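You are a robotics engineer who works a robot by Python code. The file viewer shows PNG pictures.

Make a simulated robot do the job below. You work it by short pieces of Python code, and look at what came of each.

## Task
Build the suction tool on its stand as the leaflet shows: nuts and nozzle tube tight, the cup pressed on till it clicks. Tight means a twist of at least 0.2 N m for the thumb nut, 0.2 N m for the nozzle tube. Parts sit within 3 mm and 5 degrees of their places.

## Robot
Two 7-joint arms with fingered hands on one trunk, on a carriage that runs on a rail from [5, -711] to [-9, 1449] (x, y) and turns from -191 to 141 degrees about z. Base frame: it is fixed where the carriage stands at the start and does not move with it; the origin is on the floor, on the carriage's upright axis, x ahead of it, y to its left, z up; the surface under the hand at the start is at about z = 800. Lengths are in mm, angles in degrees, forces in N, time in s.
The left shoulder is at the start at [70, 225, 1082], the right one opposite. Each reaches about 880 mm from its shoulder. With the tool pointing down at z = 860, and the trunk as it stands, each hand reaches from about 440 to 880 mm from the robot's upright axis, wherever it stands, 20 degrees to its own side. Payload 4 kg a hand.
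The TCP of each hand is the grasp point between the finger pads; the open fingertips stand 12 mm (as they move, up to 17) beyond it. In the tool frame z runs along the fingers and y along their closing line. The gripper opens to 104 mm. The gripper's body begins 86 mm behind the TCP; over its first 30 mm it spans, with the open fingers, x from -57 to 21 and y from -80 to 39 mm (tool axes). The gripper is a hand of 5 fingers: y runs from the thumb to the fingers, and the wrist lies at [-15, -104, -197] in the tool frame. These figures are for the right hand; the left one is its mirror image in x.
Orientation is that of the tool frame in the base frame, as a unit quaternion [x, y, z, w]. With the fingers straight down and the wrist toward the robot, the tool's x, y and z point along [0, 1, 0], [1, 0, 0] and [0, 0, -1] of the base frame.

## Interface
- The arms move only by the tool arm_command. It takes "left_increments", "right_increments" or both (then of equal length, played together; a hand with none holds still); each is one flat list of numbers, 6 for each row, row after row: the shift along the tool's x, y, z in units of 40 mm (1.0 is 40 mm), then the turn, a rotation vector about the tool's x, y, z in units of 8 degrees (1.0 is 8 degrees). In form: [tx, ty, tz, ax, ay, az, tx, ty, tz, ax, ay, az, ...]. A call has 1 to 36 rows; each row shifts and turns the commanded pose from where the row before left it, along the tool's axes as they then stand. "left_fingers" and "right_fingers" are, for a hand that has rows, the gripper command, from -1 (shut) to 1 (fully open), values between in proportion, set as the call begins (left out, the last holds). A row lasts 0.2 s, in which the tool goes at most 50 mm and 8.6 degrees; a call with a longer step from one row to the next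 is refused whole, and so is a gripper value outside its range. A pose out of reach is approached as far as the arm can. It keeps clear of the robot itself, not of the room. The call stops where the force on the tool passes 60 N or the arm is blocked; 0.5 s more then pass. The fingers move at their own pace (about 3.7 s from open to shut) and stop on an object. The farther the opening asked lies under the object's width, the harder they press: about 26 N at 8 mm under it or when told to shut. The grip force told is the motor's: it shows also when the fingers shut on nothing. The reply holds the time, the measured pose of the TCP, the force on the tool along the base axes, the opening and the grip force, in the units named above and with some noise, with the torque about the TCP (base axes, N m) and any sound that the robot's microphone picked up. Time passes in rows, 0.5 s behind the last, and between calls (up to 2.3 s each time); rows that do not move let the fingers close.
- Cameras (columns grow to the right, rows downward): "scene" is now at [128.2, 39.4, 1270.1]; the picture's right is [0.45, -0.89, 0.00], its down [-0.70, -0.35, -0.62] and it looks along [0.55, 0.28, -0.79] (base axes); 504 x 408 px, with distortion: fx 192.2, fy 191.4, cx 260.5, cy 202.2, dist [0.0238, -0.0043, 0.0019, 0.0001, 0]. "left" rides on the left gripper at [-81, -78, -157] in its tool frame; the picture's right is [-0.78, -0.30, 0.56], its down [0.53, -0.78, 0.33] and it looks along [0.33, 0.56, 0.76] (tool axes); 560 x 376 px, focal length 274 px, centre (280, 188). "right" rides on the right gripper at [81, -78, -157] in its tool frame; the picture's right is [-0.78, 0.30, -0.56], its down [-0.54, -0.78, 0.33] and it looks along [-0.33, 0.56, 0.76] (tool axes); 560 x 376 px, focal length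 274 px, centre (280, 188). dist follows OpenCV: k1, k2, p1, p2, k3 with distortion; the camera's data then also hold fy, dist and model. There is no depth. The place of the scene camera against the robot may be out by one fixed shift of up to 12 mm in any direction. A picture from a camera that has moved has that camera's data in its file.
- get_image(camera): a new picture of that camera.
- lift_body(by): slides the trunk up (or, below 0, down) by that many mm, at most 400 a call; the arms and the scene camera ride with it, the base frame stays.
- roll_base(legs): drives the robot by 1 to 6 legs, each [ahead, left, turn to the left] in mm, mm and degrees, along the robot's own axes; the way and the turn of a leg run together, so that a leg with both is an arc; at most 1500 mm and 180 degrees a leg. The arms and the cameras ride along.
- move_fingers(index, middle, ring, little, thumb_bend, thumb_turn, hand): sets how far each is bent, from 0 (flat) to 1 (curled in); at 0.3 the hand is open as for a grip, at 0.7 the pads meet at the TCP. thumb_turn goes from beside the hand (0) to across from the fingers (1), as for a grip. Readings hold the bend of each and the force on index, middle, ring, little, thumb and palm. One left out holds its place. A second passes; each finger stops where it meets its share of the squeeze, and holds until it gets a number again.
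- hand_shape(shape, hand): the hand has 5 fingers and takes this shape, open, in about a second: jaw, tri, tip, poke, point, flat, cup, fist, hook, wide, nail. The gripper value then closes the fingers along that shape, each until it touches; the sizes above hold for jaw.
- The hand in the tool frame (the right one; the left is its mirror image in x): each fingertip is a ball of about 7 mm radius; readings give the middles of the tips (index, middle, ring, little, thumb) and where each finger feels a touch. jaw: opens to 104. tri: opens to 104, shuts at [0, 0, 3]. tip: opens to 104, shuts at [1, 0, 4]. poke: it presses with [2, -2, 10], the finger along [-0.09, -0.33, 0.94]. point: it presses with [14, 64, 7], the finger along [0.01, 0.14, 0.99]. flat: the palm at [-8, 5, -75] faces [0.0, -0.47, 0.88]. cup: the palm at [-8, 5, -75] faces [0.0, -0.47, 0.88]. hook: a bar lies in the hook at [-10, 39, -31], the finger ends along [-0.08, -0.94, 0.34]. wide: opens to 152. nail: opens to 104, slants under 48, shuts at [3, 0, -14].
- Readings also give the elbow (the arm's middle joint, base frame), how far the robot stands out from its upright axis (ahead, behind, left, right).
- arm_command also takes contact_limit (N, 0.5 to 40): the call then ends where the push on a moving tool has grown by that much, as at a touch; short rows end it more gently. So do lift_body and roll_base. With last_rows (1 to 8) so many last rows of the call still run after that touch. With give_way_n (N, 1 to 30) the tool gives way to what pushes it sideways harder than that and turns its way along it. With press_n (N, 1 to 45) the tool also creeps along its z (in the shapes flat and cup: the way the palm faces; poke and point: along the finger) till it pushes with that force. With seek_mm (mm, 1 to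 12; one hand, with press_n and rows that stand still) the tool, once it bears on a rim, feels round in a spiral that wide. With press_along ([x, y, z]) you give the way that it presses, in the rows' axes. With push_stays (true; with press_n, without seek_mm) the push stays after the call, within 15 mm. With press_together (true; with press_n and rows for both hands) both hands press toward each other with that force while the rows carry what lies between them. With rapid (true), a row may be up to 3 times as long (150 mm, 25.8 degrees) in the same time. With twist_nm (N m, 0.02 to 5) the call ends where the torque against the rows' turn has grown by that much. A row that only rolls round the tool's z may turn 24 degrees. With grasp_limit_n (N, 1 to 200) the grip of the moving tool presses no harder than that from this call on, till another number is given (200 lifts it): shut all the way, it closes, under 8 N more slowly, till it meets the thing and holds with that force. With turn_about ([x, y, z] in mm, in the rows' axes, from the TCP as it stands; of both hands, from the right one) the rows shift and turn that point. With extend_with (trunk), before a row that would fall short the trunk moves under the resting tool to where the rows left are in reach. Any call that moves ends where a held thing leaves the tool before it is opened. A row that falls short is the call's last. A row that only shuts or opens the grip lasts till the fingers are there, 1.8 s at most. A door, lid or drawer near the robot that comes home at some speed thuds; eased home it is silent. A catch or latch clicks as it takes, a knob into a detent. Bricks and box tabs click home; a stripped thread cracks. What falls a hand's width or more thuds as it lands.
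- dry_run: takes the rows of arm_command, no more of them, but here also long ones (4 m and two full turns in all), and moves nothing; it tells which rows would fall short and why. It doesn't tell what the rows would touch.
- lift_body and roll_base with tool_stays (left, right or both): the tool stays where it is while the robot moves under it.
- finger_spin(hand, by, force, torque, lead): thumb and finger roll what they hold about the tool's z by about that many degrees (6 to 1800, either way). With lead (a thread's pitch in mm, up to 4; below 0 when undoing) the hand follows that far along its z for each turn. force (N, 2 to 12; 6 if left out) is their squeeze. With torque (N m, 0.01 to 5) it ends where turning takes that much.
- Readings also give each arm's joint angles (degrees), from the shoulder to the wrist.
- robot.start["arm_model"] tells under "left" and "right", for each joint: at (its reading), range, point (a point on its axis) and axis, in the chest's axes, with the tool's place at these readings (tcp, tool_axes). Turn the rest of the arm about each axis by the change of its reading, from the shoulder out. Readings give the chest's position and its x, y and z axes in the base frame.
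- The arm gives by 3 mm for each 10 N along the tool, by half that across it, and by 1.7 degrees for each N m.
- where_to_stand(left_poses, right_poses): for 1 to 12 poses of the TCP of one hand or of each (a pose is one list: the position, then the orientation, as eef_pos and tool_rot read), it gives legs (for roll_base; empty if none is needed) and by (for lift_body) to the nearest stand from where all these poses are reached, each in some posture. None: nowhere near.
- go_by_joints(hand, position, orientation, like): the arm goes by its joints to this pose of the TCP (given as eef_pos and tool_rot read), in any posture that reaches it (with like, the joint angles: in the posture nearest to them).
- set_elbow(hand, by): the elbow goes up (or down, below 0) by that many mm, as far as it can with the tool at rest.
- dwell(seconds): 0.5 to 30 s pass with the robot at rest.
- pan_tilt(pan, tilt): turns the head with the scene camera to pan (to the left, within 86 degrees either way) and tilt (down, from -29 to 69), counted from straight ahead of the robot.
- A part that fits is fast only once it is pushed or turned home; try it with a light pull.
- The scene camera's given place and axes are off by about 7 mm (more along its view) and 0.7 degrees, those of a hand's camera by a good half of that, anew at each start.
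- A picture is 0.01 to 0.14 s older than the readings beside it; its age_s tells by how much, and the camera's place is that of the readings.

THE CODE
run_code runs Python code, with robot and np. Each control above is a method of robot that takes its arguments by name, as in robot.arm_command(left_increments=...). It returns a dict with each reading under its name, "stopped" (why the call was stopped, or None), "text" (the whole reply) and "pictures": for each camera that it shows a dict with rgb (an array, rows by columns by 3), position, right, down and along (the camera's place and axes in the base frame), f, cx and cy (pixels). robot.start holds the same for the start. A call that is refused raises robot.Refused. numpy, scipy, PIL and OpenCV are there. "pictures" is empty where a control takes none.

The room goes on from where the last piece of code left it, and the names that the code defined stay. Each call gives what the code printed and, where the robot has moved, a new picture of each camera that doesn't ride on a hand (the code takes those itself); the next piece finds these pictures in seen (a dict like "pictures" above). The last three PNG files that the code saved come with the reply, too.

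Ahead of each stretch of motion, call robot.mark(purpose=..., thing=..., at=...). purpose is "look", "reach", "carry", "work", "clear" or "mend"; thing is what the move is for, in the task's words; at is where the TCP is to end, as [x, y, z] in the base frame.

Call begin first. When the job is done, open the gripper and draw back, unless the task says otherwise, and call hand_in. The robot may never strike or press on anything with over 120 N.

Request:
begin()

```text
The code runs in /workdir/runs/start0.
time_s: 0.0
left_eef_pos: [474.6, 407.0, 1094.7]
left_tool_rot: [0.707, 0.707, -0.001, 0.0]
left_ft_force: [-0.2, -0.2, -0.1]
left_wrist_torque: [-0.01, 0.0, 0.01]
left_opening: 103.7
left_grip_force: 0.0
left_shape: jaw
left_bend: [0.3, 0.3, 0.3, 0.3, 0.3, 0.97]
left_finger forces: [0.0, 0.0, 0.0, 0.0, 0.0, 0.0]
left_fingertips: [[-6.2, 57.5, 2.9], [11.6, 58.1, 4.3], [27.8, 59.8, 0.3], [42.5, 57.6, -18.6], [1.0, -59.2, 1.2]]
left_joint angles: [65.6, 67.0, -16.6, 109.1, 74.7, -109.1, 25.5]
left_elbow: [201.9, 535.7, 1039.9]
right_eef_pos: [634.3, -51.4, 1104.1]
right_tool_rot: [0.707, 0.707, 0.0, -0.001]
right_ft_force: [-0.7, -0.1, 0.1]
right_wrist_torque: [-0.01, -0.03, 0.02]
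right_opening: 103.6
right_grip_force: 0.0
right_shape: jaw
right_bend: [0.3, 0.3, 0.3, 0.3, 0.3, 0.97]
right_finger forces: [0.0, 0.0, 0.0, 0.0, 0.0, 0.0]
right_fingertips: [[6.8, 58.0, 3.4], [-11.2, 59.4, 4.2], [-28.0, 58.6, -0.2], [-43.3, 56.6, -18.6], [0.4, -59.1, 2.1]]
right_joint angles: [109.0, 20.5, -79.9, 79.2, -107.1, 90.3, -122.8]
right_elbow: [377.9, -325.6, 1192.6]
trunk travel left (down, up): [-577.0, 363.0]
robot x, y, heading: [-0.2, -0.3, -0.0]
stands out: [711.0, 228.0, 1670.0, 931.0]
chest position: [0.6, 0.3, 1082.2]
chest axes: [[1.0, 0.0, 0.0], [0.0, 1.0, 0.0], [0.0, 0.0, 1.0]]
head pan, tilt: [26.7, 52.0]
at 0 s; pictures: scene
```

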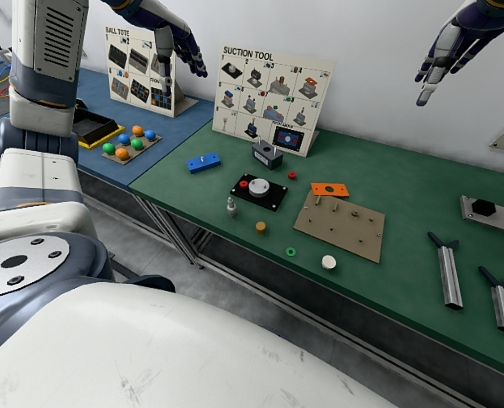

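```python
from PIL import Image
import cv2, os
print(robot.start.keys())
print(robot.start['text'])
def save(p,name,scale=2,crop=None):
    im=p['rgb']
    if crop: im=im[crop[1]:crop[3],crop[0]:crop[2]]
    im=cv2.resize(im,None,fx=scale,fy=scale,interpolation=cv2.INTER_CUBIC)
    Image.fromarray(im).save(name)
P={}
for c in ['scene','left','right']:
    r=robot.get_image(camera=c)
    P[c]=r['pictures'][c]
    print(c,{k:v for k,v in P[c].items() if k!='rgb'})
save(P['scene'],'s.png',3)
save(P['left'],'l.png',2)
save(P['right'],'r.png',2)
print(robot.start['arm_model'])
```

```text
dict_keys(['stopped', 'text', 'time_s', 'left_eef_pos', 'left_tool_rot', 'left_ft_force', 'left_wrist_torque', 'left_opening', 'left_grip_force', 'left_shape', 'left_bend', 'left_finger forces', 'left_fingertips', 'left_joint angles', 'left_elbow', 'right_eef_pos', 'right_tool_rot', 'right_ft_force', 'right_wrist_torque', 'right_opening', 'right_grip_force', 'right_shape', 'right_bend', 'right_finger forces', 'right_fingertips', 'right_joint angles', 'right_elbow', 'trunk travel left (down, up)', 'robot x, y, heading', 'stands out', 'chest position', 'chest axes', 'head pan, tilt', 'pictures', 'arm_model'])
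time_s: 0.0
left_eef_pos: [474.6, 407.0, 1094.7]
left_tool_rot: [0.707, 0.707, -0.001, 0.0]
left_ft_force: [-0.2, -0.2, -0.1]
left_wrist_torque: [-0.01, 0.0, 0.01]
left_opening: 103.7
left_grip_force: 0.0
left_shape: jaw
left_bend: [0.3, 0.3, 0.3, 0.3, 0.3, 0.97]
left_finger forces: [0.0, 0.0, 0.0, 0.0, 0.0, 0.0]
left_fingertips: [[-6.2, 57.5, 2.9], [11.6, 58.1, 4.3], [27.8, 59.8, 0.3], [42.5, 57.6, -18.6], [1.0, -59.2, 1.2]]
left_joint angles: [65.6, 67.0, -16.6, 109.1, 74.7, -109.1, 25.5]
left_elbow: [201.9, 535.7, 1039.9]
right_eef_pos: [634.3, -51.4, 1104.1]
right_tool_rot: [0.707, 0.707, 0.0, -0.001]
right_ft_force: [-0.7, -0.1, 0.1]
right_wrist_torque: [-0.01, -0.03, 0.02]
right_opening: 103.6
right_grip_force: 0.0
right_shape: jaw
right_bend: [0.3, 0.3, 0.3, 0.3, 0.3, 0.97]
right_finger forces: [0.0, 0.0, 0.0, 0.0, 0.0, 0.0]
right_fingertips: [[6.8, 58.0, 3.4], [-11.2, 59.4, 4.2], [-28.0, 58.6, -0.2], [-43.3, 56.6, -18.6], [0.4, -59.1, 2.1]]
right_joint angles: [109.0, 20.5, -79.9, 79.2, -107.1, 90.3, -122.8]
right_elbow: [377.9, -325.6, 1192.6]
trunk travel left (down, up): [-577.0, 363.0]
robot x, y, heading: [-0.2, -0.3, -0.0]
stands out: [711.0, 228.0, 1670.0, 931.0]
chest position: [0.6, 0.3, 1082.2]
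chest axes: [[1.0, 0.0, 0.0], [0.0, 1.0, 0.0], [0.0, 0.0, 1.0]]
head pan, tilt: [26.7, 52.0]
scene {'position': array([ 128.2,   39.4, 1270.1]), 'right': array([ 0.4497, -0.8932,  0.    ]), 'down': array([-0.7038, -0.3543, -0.6157]), 'along': array([ 0.5499,  0.2768, -0.788 ]), 'f': 192.2, 'cx': 260.5, 'cy': 202.2, 'fy': 191.4, 'dist': array([ 0.0238, -0.0043,  0.0019,  0.0001,  0.    ]), 'model': 'radial', 'age_s': 0.036}
left {'position': array([ 395.8,  326.9, 1251. ]), 'right': array([-0.2961, -0.7759, -0.557 ]), 'down': array([-0.7771,  0.5348, -0.3318]), 'along': array([ 0.5553,  0.3346, -0.7613]), 'f': 274.1, 'cx': 280.0, 'cy': 188.0, 'age_s': 0.022}
right {'position': array([ 556.1,   29.8, 1262.3]), 'right': array([ 0.2979, -0.7762,  0.5556]), 'down': array([-0.7762, -0.5358, -0.3323]), 'along': array([ 0.5556, -0.3324, -0.7622]), 'f': 274.1, 'cx': 280.0, 'cy': 188.0, 'age_s': 0.046}
{'left': {'at': [65.6, 66.99, -16.6, 109.07, 74.67, -109.12, 25.49], 'range': [[-66.0, 170.0], [-23.0, 147.0], [-147.0, 147.0], [2.0, 144.0], [-164.0, 164.0], [-115.0, 115.0], [-172.0, 172.0]], 'point': [[70.0, 155.0, 0.0], [70.0, 225.0, 0.0], [106.3, 318.9, -16.5], [203.7, 535.7, -39.6], [264.2, 510.8, 41.7], [369.5, 422.4, 210.3], [402.6, 422.4, 166.4]], 'axis': [[0.0, -1.0, 0.0], [0.413, 0.0, 0.9107], [-0.356, -0.9204, 0.1614], [0.6854, -0.3746, -0.6245], [-0.4841, 0.4063, -0.775], [-0.3434, -0.9028, -0.2588], [-0.6018, -0.0001, 0.7986]], 'slides': [False, False, False, False, False, False, False], 'tcp': [473.9, 407.4, 13.1], 'tool_axes': [[-0.0004, 1.0, -0.0002], [1.0, 0.0004, 0.0], [0.0, -0.0002, -1.0]]}, 'right': {'at': [108.98, 20.47, -79.93, 79.25, -107.15, 90.26, -122.78], 'range': [[-66.0, 170.0], [-23.0, 147.0], [-147.0, 147.0], [2.0, 144.0], [-164.0, 164.0], [-115.0, 115.0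], [-172.0, 172.0]], 'point': [[70.0, -155.0, 0.0], [70.0, -225.0, 0.0], [160.3, -260.7, 31.1], [376.6, -325.5, 109.2], [436.9, -249.7, 147.8], [530.3, -66.7, 219.5], [563.4, -66.6, 175.6]], 'axis': [[0.0, -1.0, 0.0], [0.3253, 0.0, -0.9456], [0.8859, -0.3497, 0.3047], [-0.3781, -0.1639, 0.9111], [0.4293, 0.8409, 0.3294], [-0.6722, 0.5411, -0.5053], [0.6012, 0.0007, -0.7991]], 'slides': [False, False, False, False, False, False, False], 'tcp': [634.6, -51.6, 22.2], 'tool_axes': [[-0.0007, 1.0, 0.0003], [1.0, 0.0007, -0.0008], [-0.0008, 0.0003, -1.0]]}}
at 0 s; pictures: s.png, l.png, r.png
```

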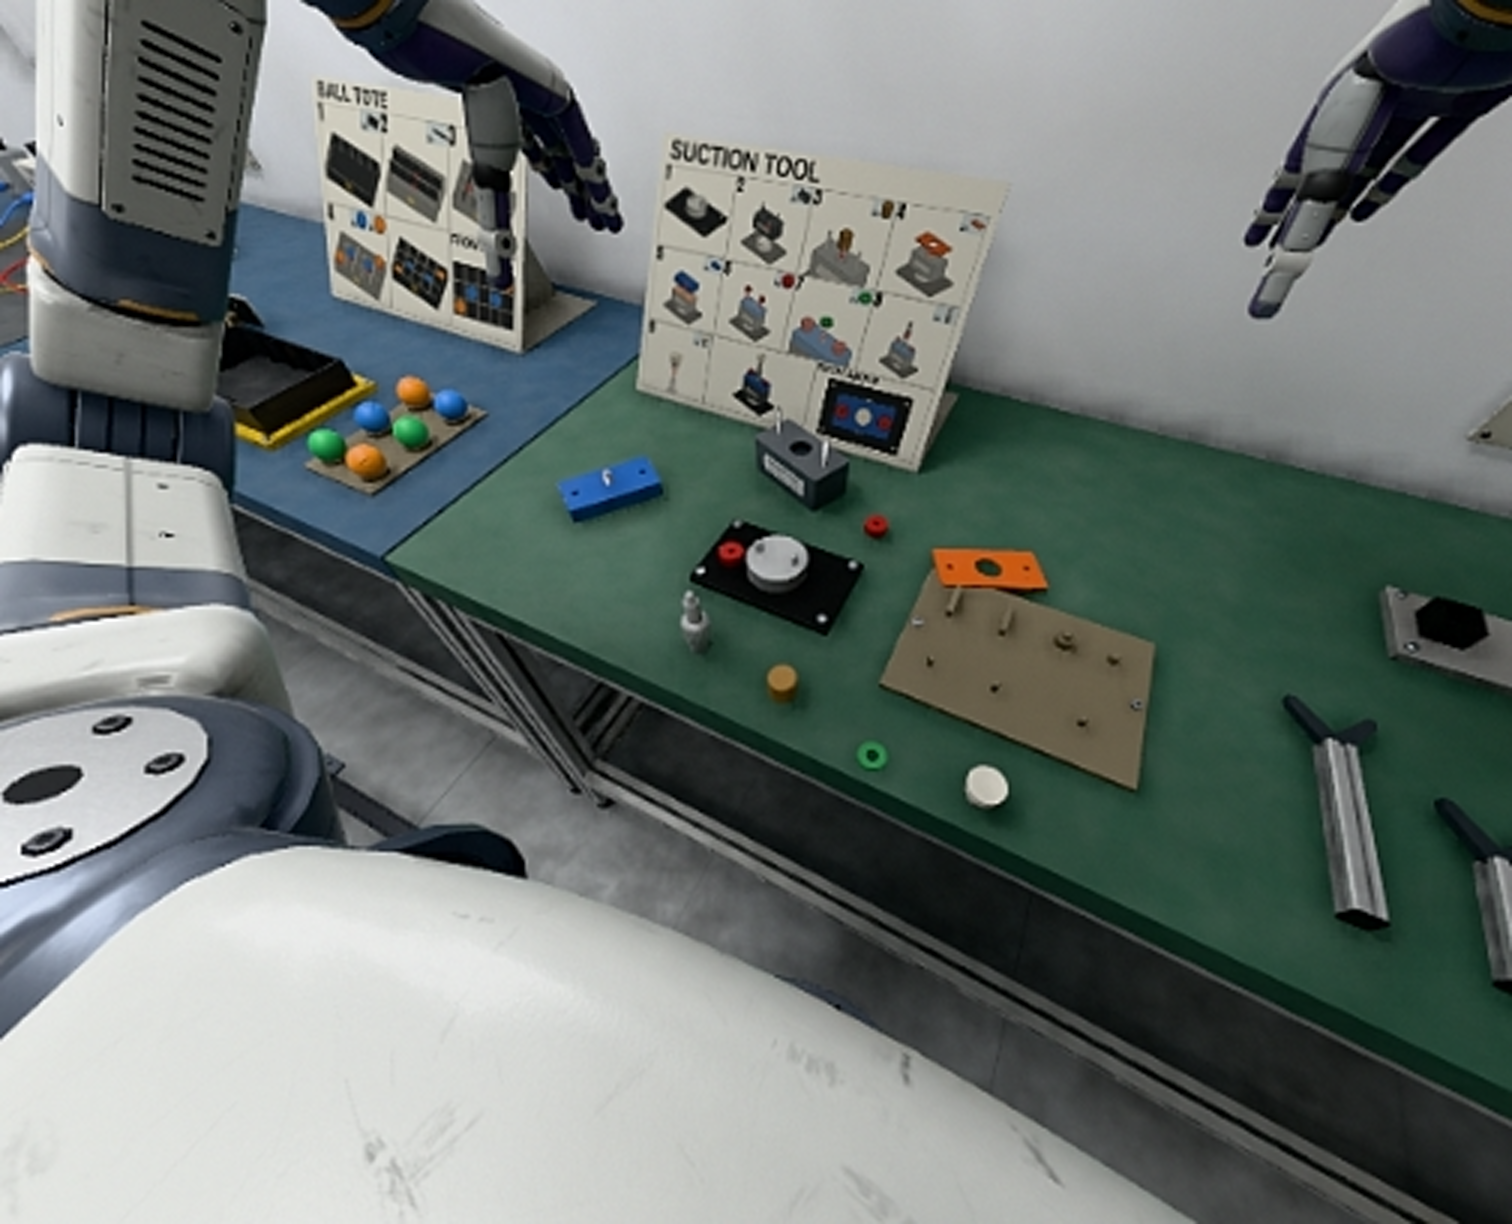

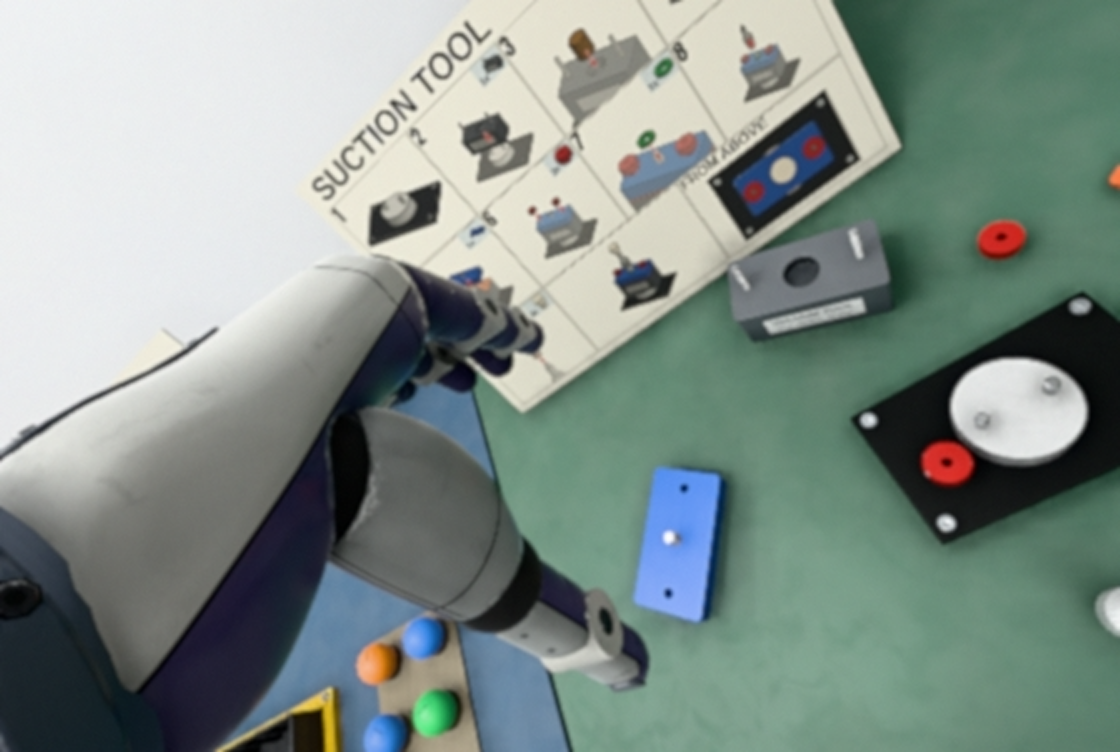

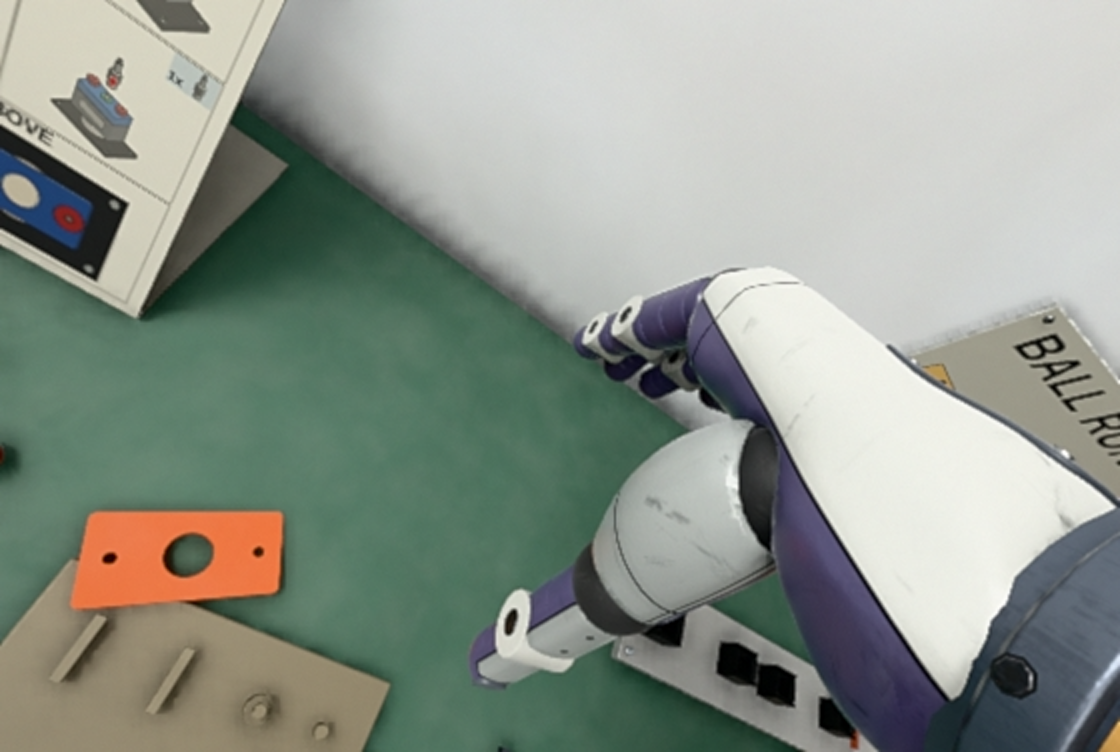

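```python
from scipy.spatial.transform import Rotation as Rot
def grab(c,n=6):
    ims=[]
    for i in range(n):
        r=robot.get_image(camera=c); p=r['pictures'][c]; ims.append(p['rgb'].astype(float))
    p=dict(p); p['rgb']=np.clip(np.mean(ims,0),0,255).round().astype(np.uint8); p['t']=r.get('time_s')
    p['r']={k:v for k,v in r.items() if k not in('pictures','text')}
    return p
def ray(p,u,v):
    if 'dist' in p:
        K=np.array([[p['f'],0,p['cx']],[0,p['fy'],p['cy']],[0,0,1]])
        x,y=cv2.undistortPoints(np.array([[[u,v]]],float),K,np.array(p['dist']))[0,0]
    else:
        x,y=(u-p['cx'])/p['f'],(v-p['cy'])/p['f']
    d=x*np.array(p['right'])+y*np.array(p['down'])+np.array(p['along'])
    return np.array(p['position'],float),d/np.linalg.norm(d)
def onz(p,u,v,z):
    o,d=ray(p,u,v); return o+d*(z-o[2])/d[2]
def proj(p,X):
    X=np.asarray(X,float); d=X-np.array(p['position'])
    zc=d@np.array(p['along']); x=d@np.array(p['right'])/zc; y=d@np.array(p['down'])/zc
    if 'dist' in p:
        k1,k2,p1,p2,k3=p['dist']; r2=x*x+y*y; g=1+k1*r2+k2*r2**2+k3*r2**3
        x,y=x*g+2*p1*x*y+p2*(r2+2*x*x), y*g+p1*(r2+2*y*y)+2*p2*x*y
    return np.stack([p['f']*x+p['cx'],p.get('fy',p['f'])*y+p['cy']],-1)
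def tri(obs):
    A=np.zeros((3,3));b=np.zeros(3);R=[]
    for p,u,v in obs:
        o,d=ray(p,u,v);M=np.eye(3)-np.outer(d,d);A+=M;b+=M@o;R.append((o,M))
    X=np.linalg.solve(A,b)
    return X,[round(float(np.linalg.norm(M@(X-o))),1) for o,M in R]
def rect(p,O,U,V,w,h,res):
    a,b=np.meshgrid(np.arange(int(w*res))/res,np.arange(int(h*res))/res)
    X=np.array(O)+a[...,None]*np.array(U)+b[...,None]*np.array(V)
    uv=proj(p,X).astype(np.float32)
    return cv2.remap(p['rgb'],uv[...,0],uv[...,1],cv2.INTER_CUBIC)
def zoom(p,name,crop,scale=6,grid=10,pts=None):
    x0,y0,x1,y1=crop
    im=p['rgb'][y0:y1,x0:x1]
    im=cv2.resize(im,None,fx=scale,fy=scale,interpolation=cv2.INTER_CUBIC).copy()
    if grid:
        for x in range((x0//grid+1)*grid,x1,grid):
            X=int((x-x0+.5)*scale); cv2.line(im,(X,0),(X,8),(255,255,0),1); cv2.putText(im,str(x),(X-12,20),0,.4,(255,255,0),1)
        for y in range((y0//grid+1)*grid,y1,grid):
            Y=int((y-y0+.5)*scale); cv2.line(im,(0,Y),(8,Y),(255,255,0),1); cv2.putText(im,str(y),(10,Y+4),0,.4,(255,255,0),1)
    if pts is not None:
        for q in np.atleast_2d(proj(p,pts)):
            cv2.circle(im,(int(round((q[0]-x0+.5)*scale-.5)),int(round((q[1]-y0+.5)*scale-.5))),2,(255,0,255),-1)
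    Image.fromarray(im).save(name)
    return im
S0=grab('scene',10);L0=grab('left',10);R0=grab('right',10)
print(S0['t'],R0['t'])
zoom(S0,'a.png',(205,35,345,165),9)
zoom(L0,'b.png',(140,0,460,215),4,20)
zoom(S0,'c.png',(180,130,400,280),7)
```

```text
None None
at 0 s; pictures: a.png, b.png, c.png
```

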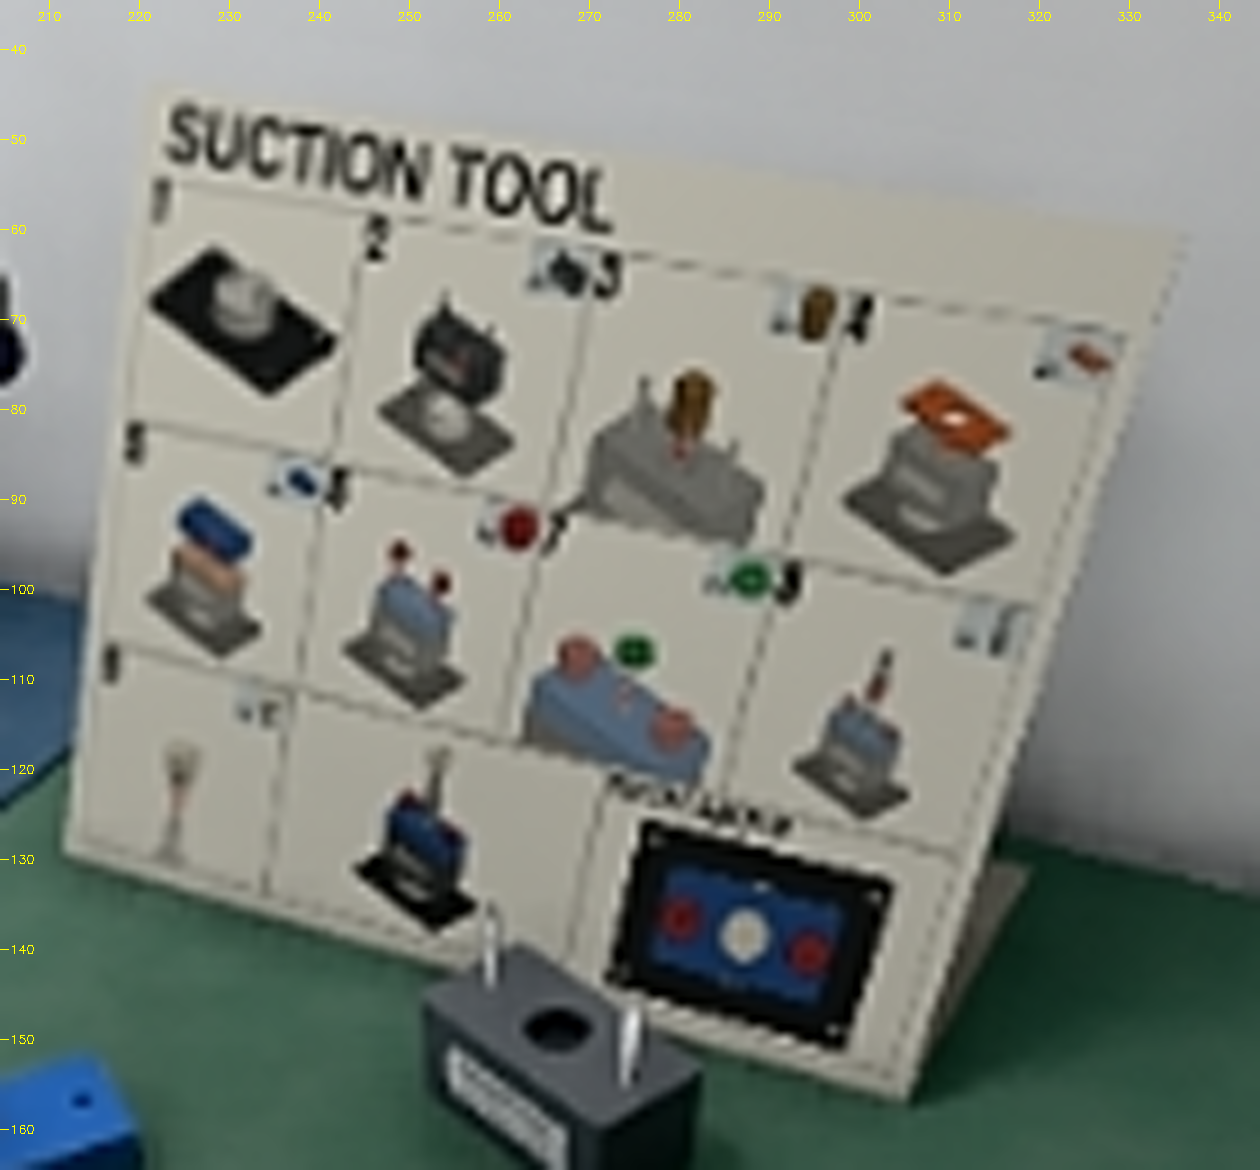

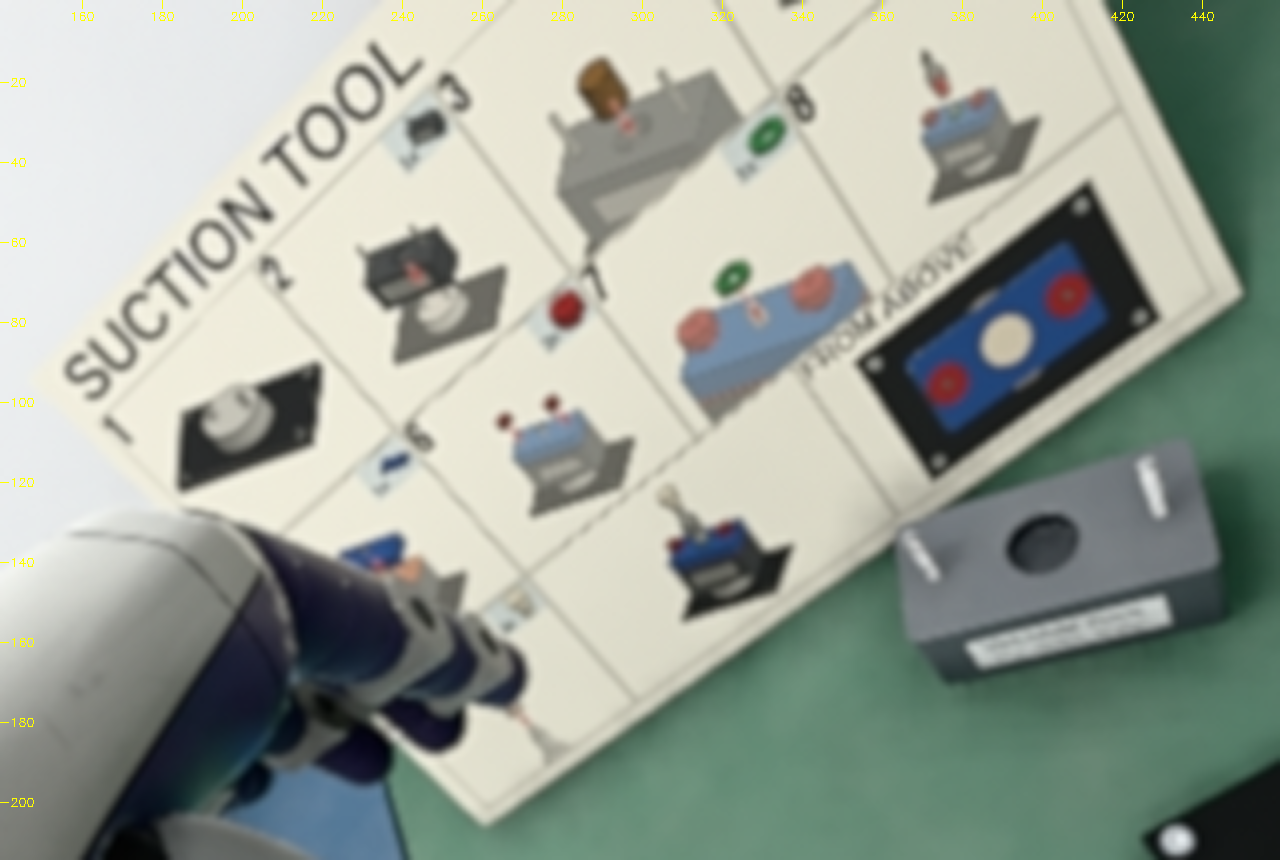

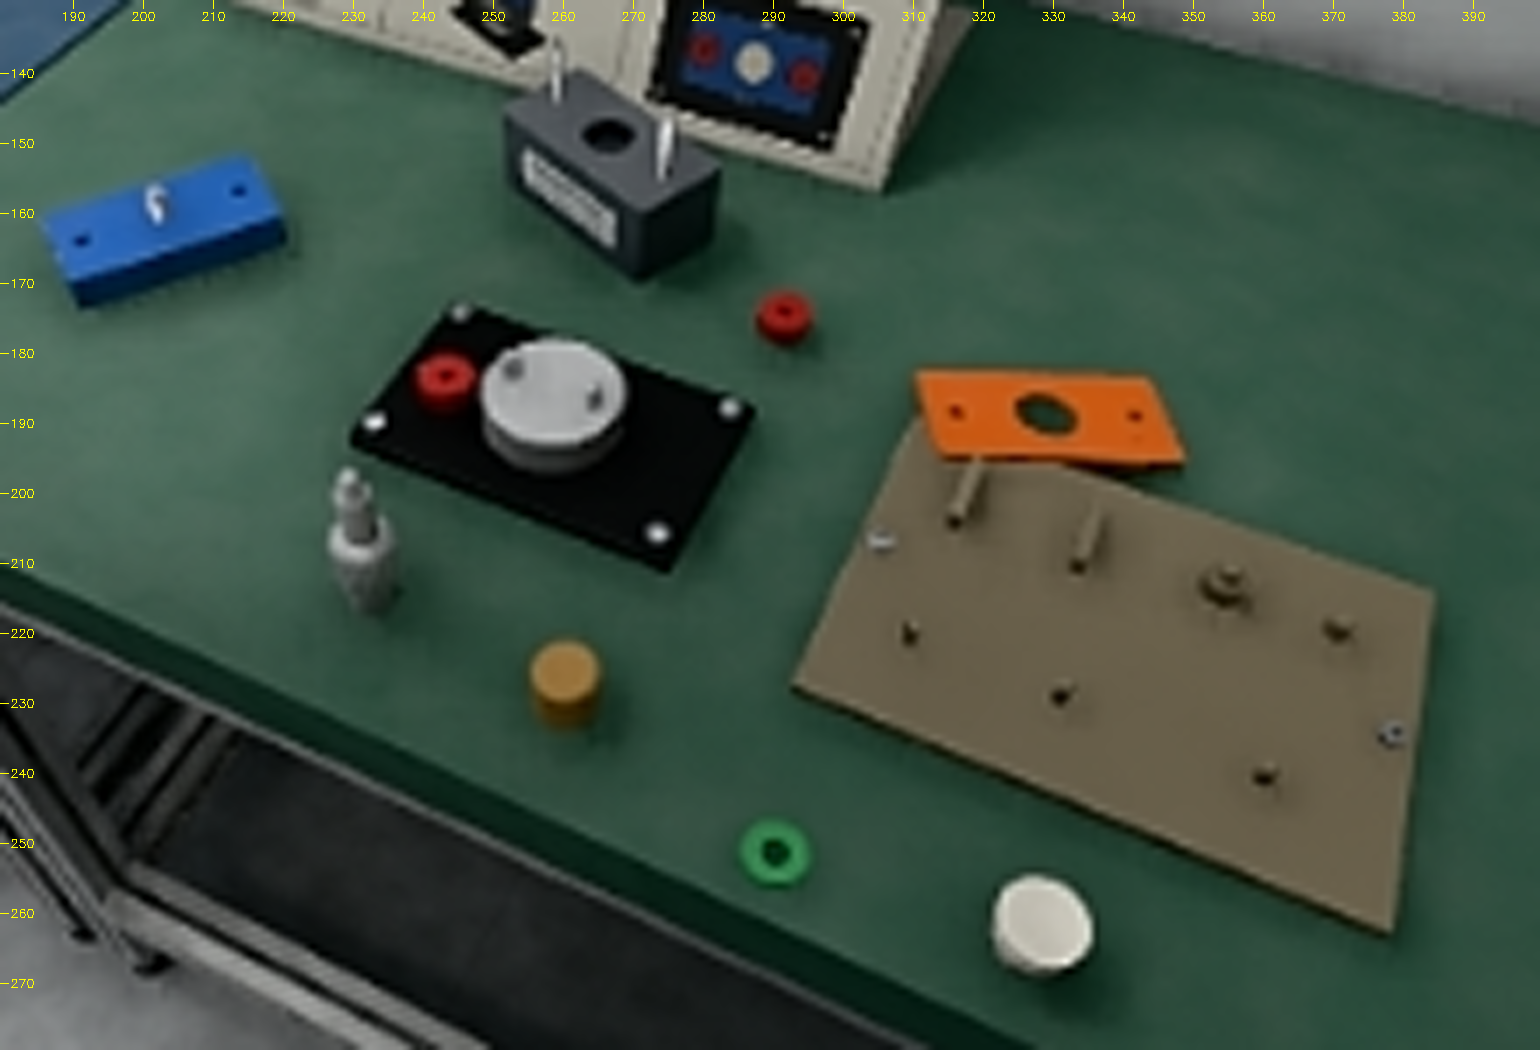

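```python
zoom(L0,'a.png',(350,95,560,285),6)
zoom(L0,'b.png',(305,220,385,325),10)
zoom(R0,'c.png',(0,200,210,376),6)
```

```text
at 0 s; pictures: a.png, b.png, c.png
```

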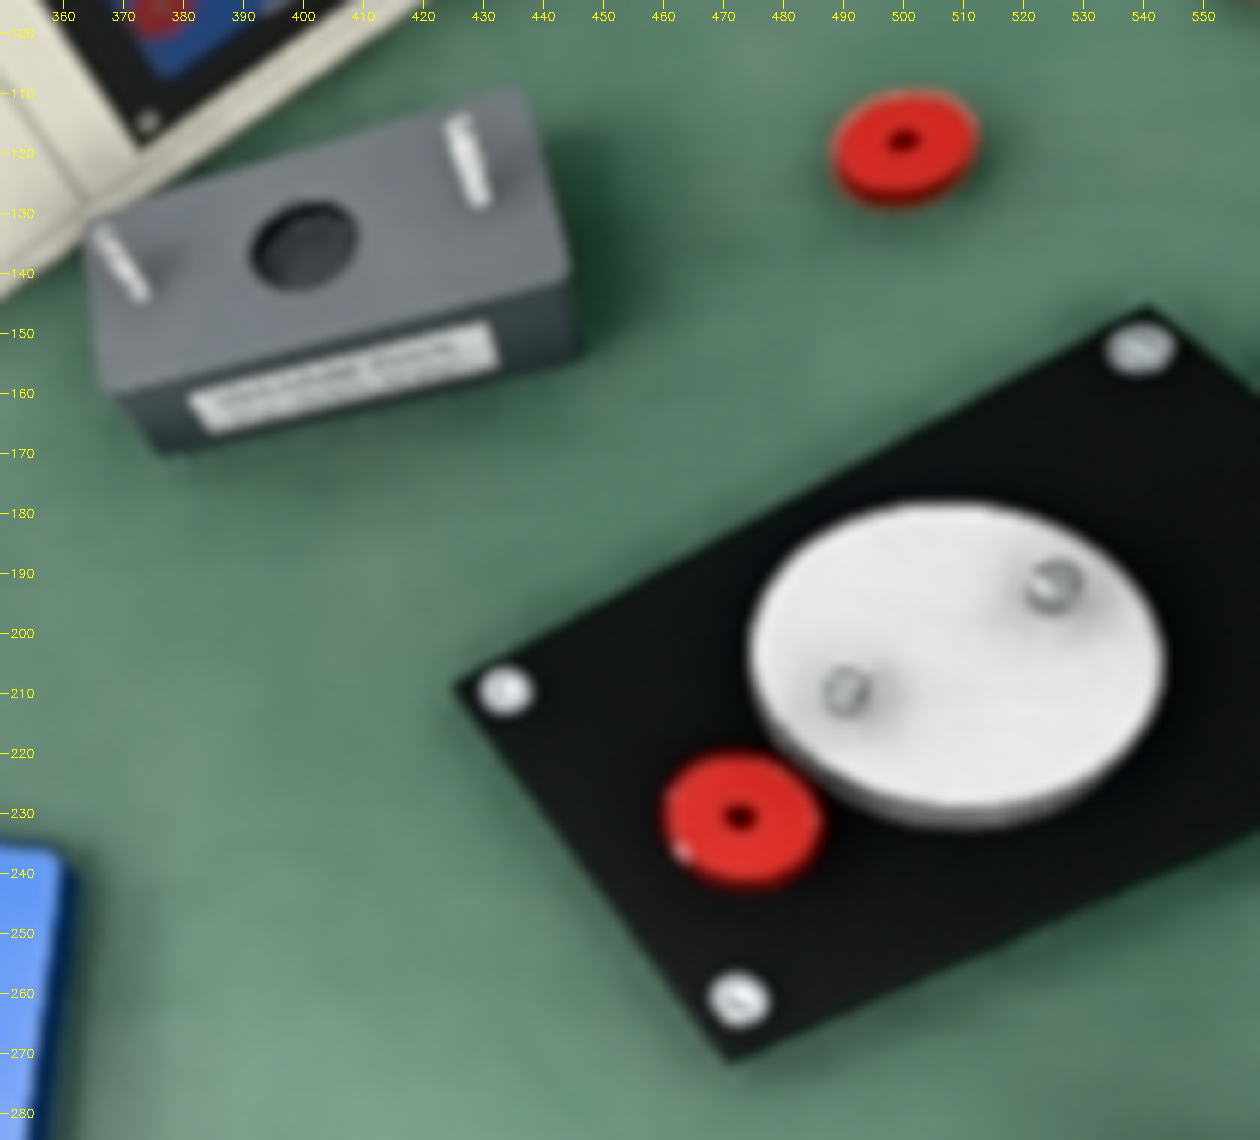

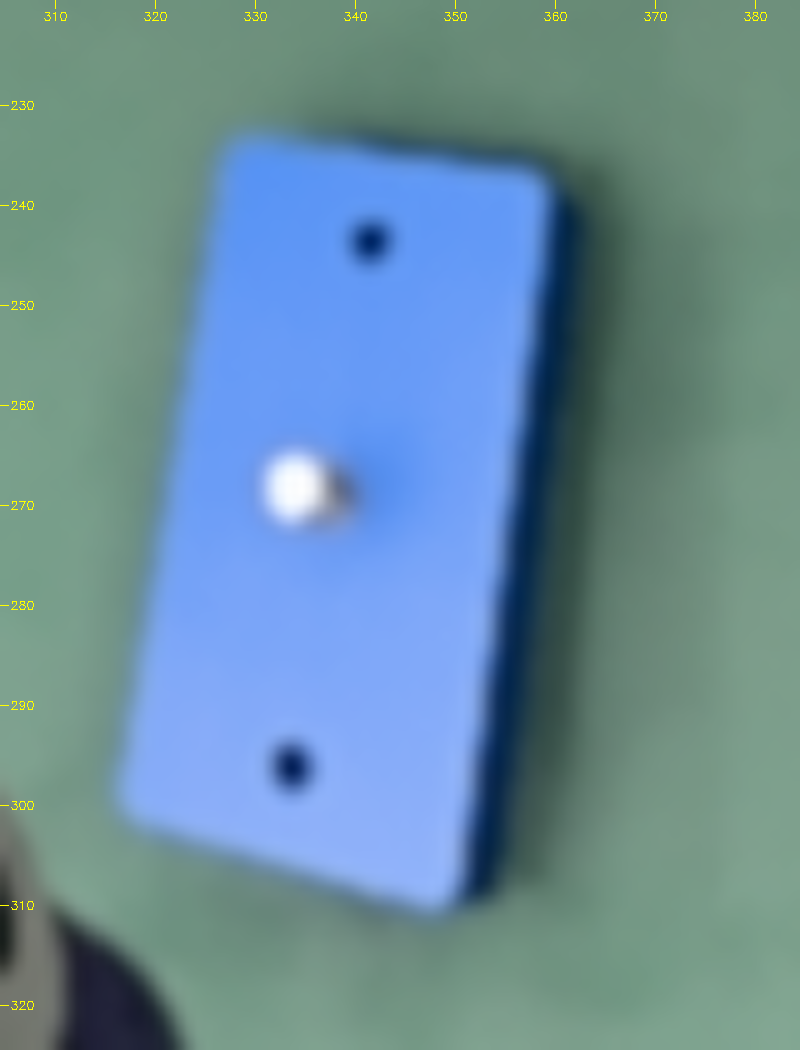

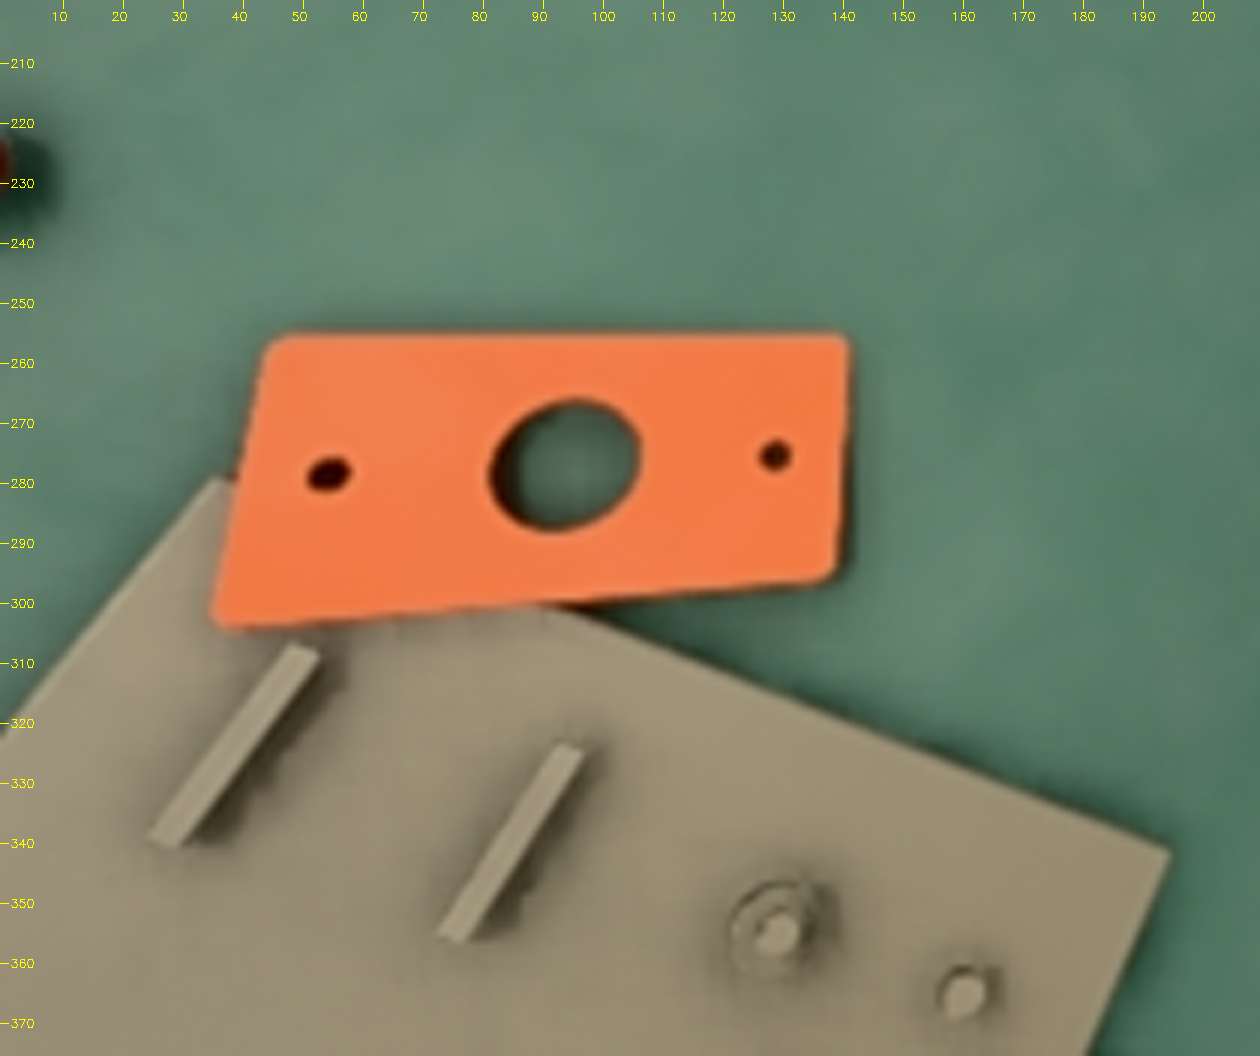

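```python
np.set_printoptions(precision=1,suppress=True,linewidth=160)
def zz(p,crop,s):
    return lambda X,Y:(p,crop[0]+(X+.5)/s-.5,crop[1]+(Y+.5)/s-.5)
s=zz(S0,(180,130),7); la=zz(L0,(350,95),6); lb=zz(L0,(305,220),10); rc=zz(R0,(0,200),6)
F={
'scrFL':[s(460,312),la(506,690)],
'scrNL':[s(374,422),la(739,999)],
'scrFR':[s(730,408),la(1140,349)],
'nut1':[s(446,375),la(740,817)],
'nut2':[s(785,311),la(903,140)],
'flange':[s(553,391),la(957,653)],
'bodyhole':[s(608,135),la(304,246)],
'studLb':[s(558,99),la(143,297)],
'studRb':[s(663,176),la(481,204)],
'studLt':[s(556,42),la(102,233)],
'studRt':[s(668,120),la(457,123)],
'bodyNRtop':[s(640,212),la(572,274)],
'bodyNRbot':[s(638,283),la(585,357)],
'covH1':[s(238,190),lb(370,241)],
'covH2':[s(82,240),lb(292,767)],
'covStudTop':[s(155,192),lb(293,487)],
'gasH1':[s(956,412),rc(329,474)],
'gasH2':[s(1135,415),rc(775,455)],
'gasC':[s(1045,414),rc(565,465)],
'trayFR':[s(1436,592),rc(1173,851)],
}
for k,o in F.items(): print(k,*tri(o))
for k,(X,Y,z) in {'scrNR':(657,533,808),'nozzle base':(370,595,800),'filter top':(565,670,825),'seal':(775,852,803),'cup':(1042,922,825),'edge1':(0,570,800),'edge2':(920,1020,800)}.items():
    print(k,onz(*s(X,Y),z))
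```

```text
scrFL [528.1 301.5 815.1] [3.0, 3.0]
scrNL [447.3 300.6 816.6] [3.4, 3.4]
scrFR [529.3 160.5 814.2] [2.7, 2.7]
nut1 [477.5 279.6 828.5] [3.4, 3.4]
nut2 [597.9 160.4 816.3] [2.7, 2.7]
flange [486.7 229.5 833.2] [3.0, 3.0]
bodyhole [644.2 278.6 848.3] [3.2, 3.2]
studLb [661.2 317.  846.1] [4.6, 4.6]
studRb [627.6 240.9 847.1] [3.7, 3.7]
studLt [662.3 317.5 879.3] [3.6, 3.6]
studRt [630.4 240.5 878.8] [2.6, 2.6]
bodyNRtop [596.1 238.  849.7] [2.6, 2.6]
bodyNRbot [597.7 238.2 802.5] [3.1, 3.1]
covH1 [547.2 444.4 823.9] [4.3, 4.3]
covH2 [479.9 490.9 824.8] [4.6, 4.6]
covStudTop [514.  468.1 838.1] [4.6, 4.6]
gasH1 [574.   69.7 816.7] [3.4, 3.4]
gasH2 [610.8  -2.5 813.9] [3.7, 3.7]
gasC [592.1  33.8 815.2] [3.5, 3.5]
trayFR [ 567.6 -131.8  812.5] [4.0, 4.0]
scrNR [456.1 160.9 808. ]
nozzle base [377.4 257.6 800. ]
filter top [368.  160.8 825. ]
seal [345.4  63.3 803. ]
cup [352.5 -26.9 825. ]
edge1 [317.9 405.4 800. ]
edge2 [312.6  -2.3 800. ]
at 0 s; pictures: none, as the robot has not moved
```

```python
from scipy.optimize import least_squares
AM=robot.start['arm_model']
def fk(hand,q,full=False):
    m=AM[hand]; R=np.eye(3); t=np.zeros(3); pts=[]
    for i in range(7):
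        a=np.array(m['axis'][i]);a=a/np.linalg.norm(a); p=np.array(m['point'][i])
        pts.append(R@p+t)
        Ri=Rot.from_rotvec(a*np.radians(q[i]-m['at'][i])).as_matrix()
        t=R@(p-Ri@p)+t; R=R@Ri
    T=np.array(m['tool_axes']).T
    if full: return R@np.array(m['tcp'])+t,R@T,np.array(pts)
    return R@np.array(m['tcp'])+t,R@T
RD=np.array([[0,1,0],[1,0,0],[0,0,-1.]]).T
def Rz(a): return Rot.from_euler('z',a,degrees=True).as_matrix()
def down(yaw): return Rz(yaw)@RD
def quat(R): return list(Rot.from_matrix(R).as_quat())
def ik(hand,pos,R,base,q0=None,w=0.02):
    bx,by,h,cz=base
    pc=Rz(-h)@(np.array(pos,float)-[bx,by,cz]); Rc=Rz(-h)@R
    m=AM[hand]; lo,hi=np.array(m['range']).T
    if q0 is None: q0=m['at']
    mid=(lo+hi)/2; half=(hi-lo)/2
    def f(q):
        p,Rr=fk(hand,q)
        return np.r_[p-pc,np.degrees(Rot.from_matrix(Rr@Rc.T).as_rotvec())*4,((q-mid)/half)**5*3]
    s=least_squares(f,np.clip(q0,lo+1,hi-1),bounds=(lo,hi),max_nfev=60)
    q=s.x; e=np.linalg.norm(s.fun[:6]); mg=np.min(np.minimum(q-lo,hi-q))
    return q,e,mg
poses={'body':([644,278,835],-23),'stand':([488,230,865],0),'standhi':([488,230,1010],0),'filter':([368,160,815],30),'gasket':([592,34,800],27),'cover':([514,468,815],55),'nut2':([598,160,810],10),'seal':([345,63,795],10),'nozzle':([377,257,830],45),'cup':([352,-27,820],0)}
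import time
for base in [(0,0,0,1082),(0,200,0,1082),(0,200,0,1200),(0,300,0,1200),(0,200,0,1300)]:
    print(base)
    for k,(p,y) in poses.items():
        q,e,mg=ik('right',p,down(y),base,q0=[65,67,-16,109,-75,109,-25])
        print('  ',k,q.round(),round(e,1),round(mg))
```

```text
(0, 0, 0, 1082)
   body [  83.  -23.  -90.   46. -134.   78.  -85.] 68.4 0
   stand [  95.  -18.  -98.   77. -121.   86.  -82.] 0.1 5
   standhi [116. -17. -95.  73. -99.  85. -89.] 0.1 6
   filter [  94.   -3. -106.  114. -131.   75.  -82.] 0.0 20
   gasket [  90.   19. -104.   92. -124.   53. -119.] 0.0 40
   cover [  75.  -23.  -90.   57. -127.   40. -144.] 109.1 0
   nut2 [  89.   -5. -102.   72. -124.   67. -102.] 0.0 18
   seal [ 101.    0. -115.  129. -130.   84.  -53.] 0.0 15
   nozzle [  87.  -12.  -97.   96. -129.   69. -107.] 0.0 11
   cup [ 107.   13. -118.  140. -127.   86.  -46.] 0.1 4
(0, 200, 0, 1082)
   body [  93.   -5. -105.   65. -118.   81.  -82.] 0.0 18
   stand [ 105.   14. -108.  114. -119.   78.  -74.] 0.0 30
   standhi [ 123.   16. -102.  109.  -98.   79.  -85.] 0.0 35
   filter [  85.   38. -102.  141. -142.   76.  -98.] 0.1 3
   gasket [  91.   48. -106.  103. -116.   44. -140.] 0.0 32
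   cover [  87.  -12.  -99.   69. -110.   49. -145.] 0.1 11
   nut2 [  91.   27. -104.   99. -128.   63. -105.] 0.0 36
   seal [  90.   48. -114.  144. -143.   78.  -84.] 32.7 0
   nozzle [  90.   22. -101.  129. -133.   67. -107.] 0.0 15
   cup [  92.   73. -109.  144. -134.   71. -100.] 42.7 0
(0, 200, 0, 1200)
   body [  80.   -7. -107.   57. -128.   74.  -79.] 0.0 16
   stand [  90.   12. -115.  109. -136.   76.  -69.] 0.0 28
   standhi [ 109.   14. -107.  114. -115.   78.  -76.] 0.0 30
   filter [  63.   38. -105.  131. -163.   71. -102.] 0.1 1
   gasket [  77.   44. -106.   94. -131.   35. -134.] 0.0 33
   cover [  73.  -14. -104.   60. -120.   41. -146.] 0.1 9
   nut2 [  79.   24. -109.   90. -141.   54.  -99.] 0.0 23
   seal [  95.   25. -147.  137. -164.   73.  -50.] 18.1 0
   nozzle [  71.   22. -106.  121. -153.   64. -110.] 0.1 11
   cup [  -1.   61.  -36.  141. -164.   74. -118.] 14.5 0
(0, 300, 0, 1200)
   body [  84.    9. -111.   74. -129.   72.  -76.] 0.0 32
   stand [  86.   31. -112.  119. -144.   75.  -77.] 0.0 20
   standhi [ 106.   34. -105.  124. -121.   79.  -84.] 0.0 20
   filter [  24.   57.  -62.  136. -160.   63. -134.] 0.1 4
   gasket [  84.   53. -117.   91. -115.   23. -150.] 0.1 22
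   cover [  80.    2. -111.   80. -123.   37. -136.] 0.0 25
   nut2 [  75.   39. -103.   96. -142.   51. -110.] 0.0 22
   seal [ -26.   37.   -7.  138. -164.   67. -157.] 0.7 0
   nozzle [  57.   44.  -92.  130. -153.   61. -129.] 0.1 11
   cup [ -36.   56.    7.  137. -156.   59. -140.] 0.1 7
(0, 200, 0, 1300)
   body [  68.  -14. -110.   39. -135.   64.  -81.] 0.1 9
   stand [  79.    9. -121.   99. -147.   71.  -66.] 0.0 17
   standhi [  95.   13. -112.  111. -130.   78.  -71.] 0.0 33
   filter [  62.   32. -114.  115. -164.   59.  -99.] 24.6 0
   gasket [  63.   38. -103.   80. -139.   27. -134.] 0.0 25
   cover [  61.  -20. -106.   41. -121.   31. -156.] 0.2 3
   nut2 [  70.   18. -113.   77. -150.   46.  -94.] 0.1 14
   seal [  81.   19. -147.  120. -164.   70.  -50.] 38.5 0
   nozzle [  58.   21. -108.  109. -164.   56. -112.] 1.7 0
   cup [ -28.   17.    0.  125. -164.   59. -172.] 27.7 0
at 0 s; pictures: none, as the robot has not moved
```

```python
for i in range(4):
    r=robot.get_image(camera='right'); p=r['pictures']['right']; print(p['position'],np.array2string(p['along'],precision=4))
print(r.keys(), r['text'])
sa=zz(S0,(205,35),9); lb2=zz(L0,(140,0),4)
print('leaf TL',tri([sa(150,85),lb2(35,378)]))
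print('leaf BL',tri([sa(64,853),lb2(487,826)]))
print('leaf BR',tri([sa(908,1101),lb2(1245,294),(R0,69,158)]))
print('leaf BR',tri([lb2(1245,294),(R0,69,158)]))
print('wall',onz(S0,400,147,800),onz(R0,200,104,800))
print(robot.where_to_stand(right_poses=[[*poses[k][0],*quat(down(poses[k][1]))] for k in ['body','stand','standhi','filter','gasket','cover','nut2','nozzle']],left_poses=[[477,280,815,*quat(down(-10))],[488,270,900,*quat(down(-20))]]))
print(robot.where_to_stand(right_poses=[[*poses[k][0],*quat(down(poses[k][1]))] for k in poses]))
```

```text
[ 556.1   29.8 1262.3] [ 0.5556 -0.3324 -0.7622]
[ 556.1   29.8 1262.3] [ 0.5556 -0.3324 -0.7622]
[ 556.1   29.8 1262.3] [ 0.5556 -0.3324 -0.7622]
[ 556.1   29.8 1262.3] [ 0.5556 -0.3324 -0.7622]
dict_keys(['stopped', 'text', 'taken', 'pictures']) taken
leaf TL (array([ 895.8,  596.3, 1056.7]), [3.2, 3.2])
leaf BL (array([712.3, 575.8, 806.5]), [5.1, 5.1])
leaf BR (array([717.8, 153.8, 807. ]), [5.2, 2.9, 3.6])
leaf BR (array([716.6, 156.5, 807.2]), [1.8, 1.8])
wall [ 953.4 -162.3  800. ] [953.2  62.6 800. ]
{'stopped': None, 'text': 'legs: [[-1.5, 231.2, 0.0]]\nby: 0.0', 'legs': [[-1.5, 231.2, 0.0]], 'by': 0.0, 'pictures': {}}
{'stopped': None, 'text': 'legs: [[-1.9, 306.2, 0.0]]\nby: 100.0', 'legs': [[-1.9, 306.2, 0.0]], 'by': 100.0, 'pictures': {}}
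at 0 s; pictures: scene
```

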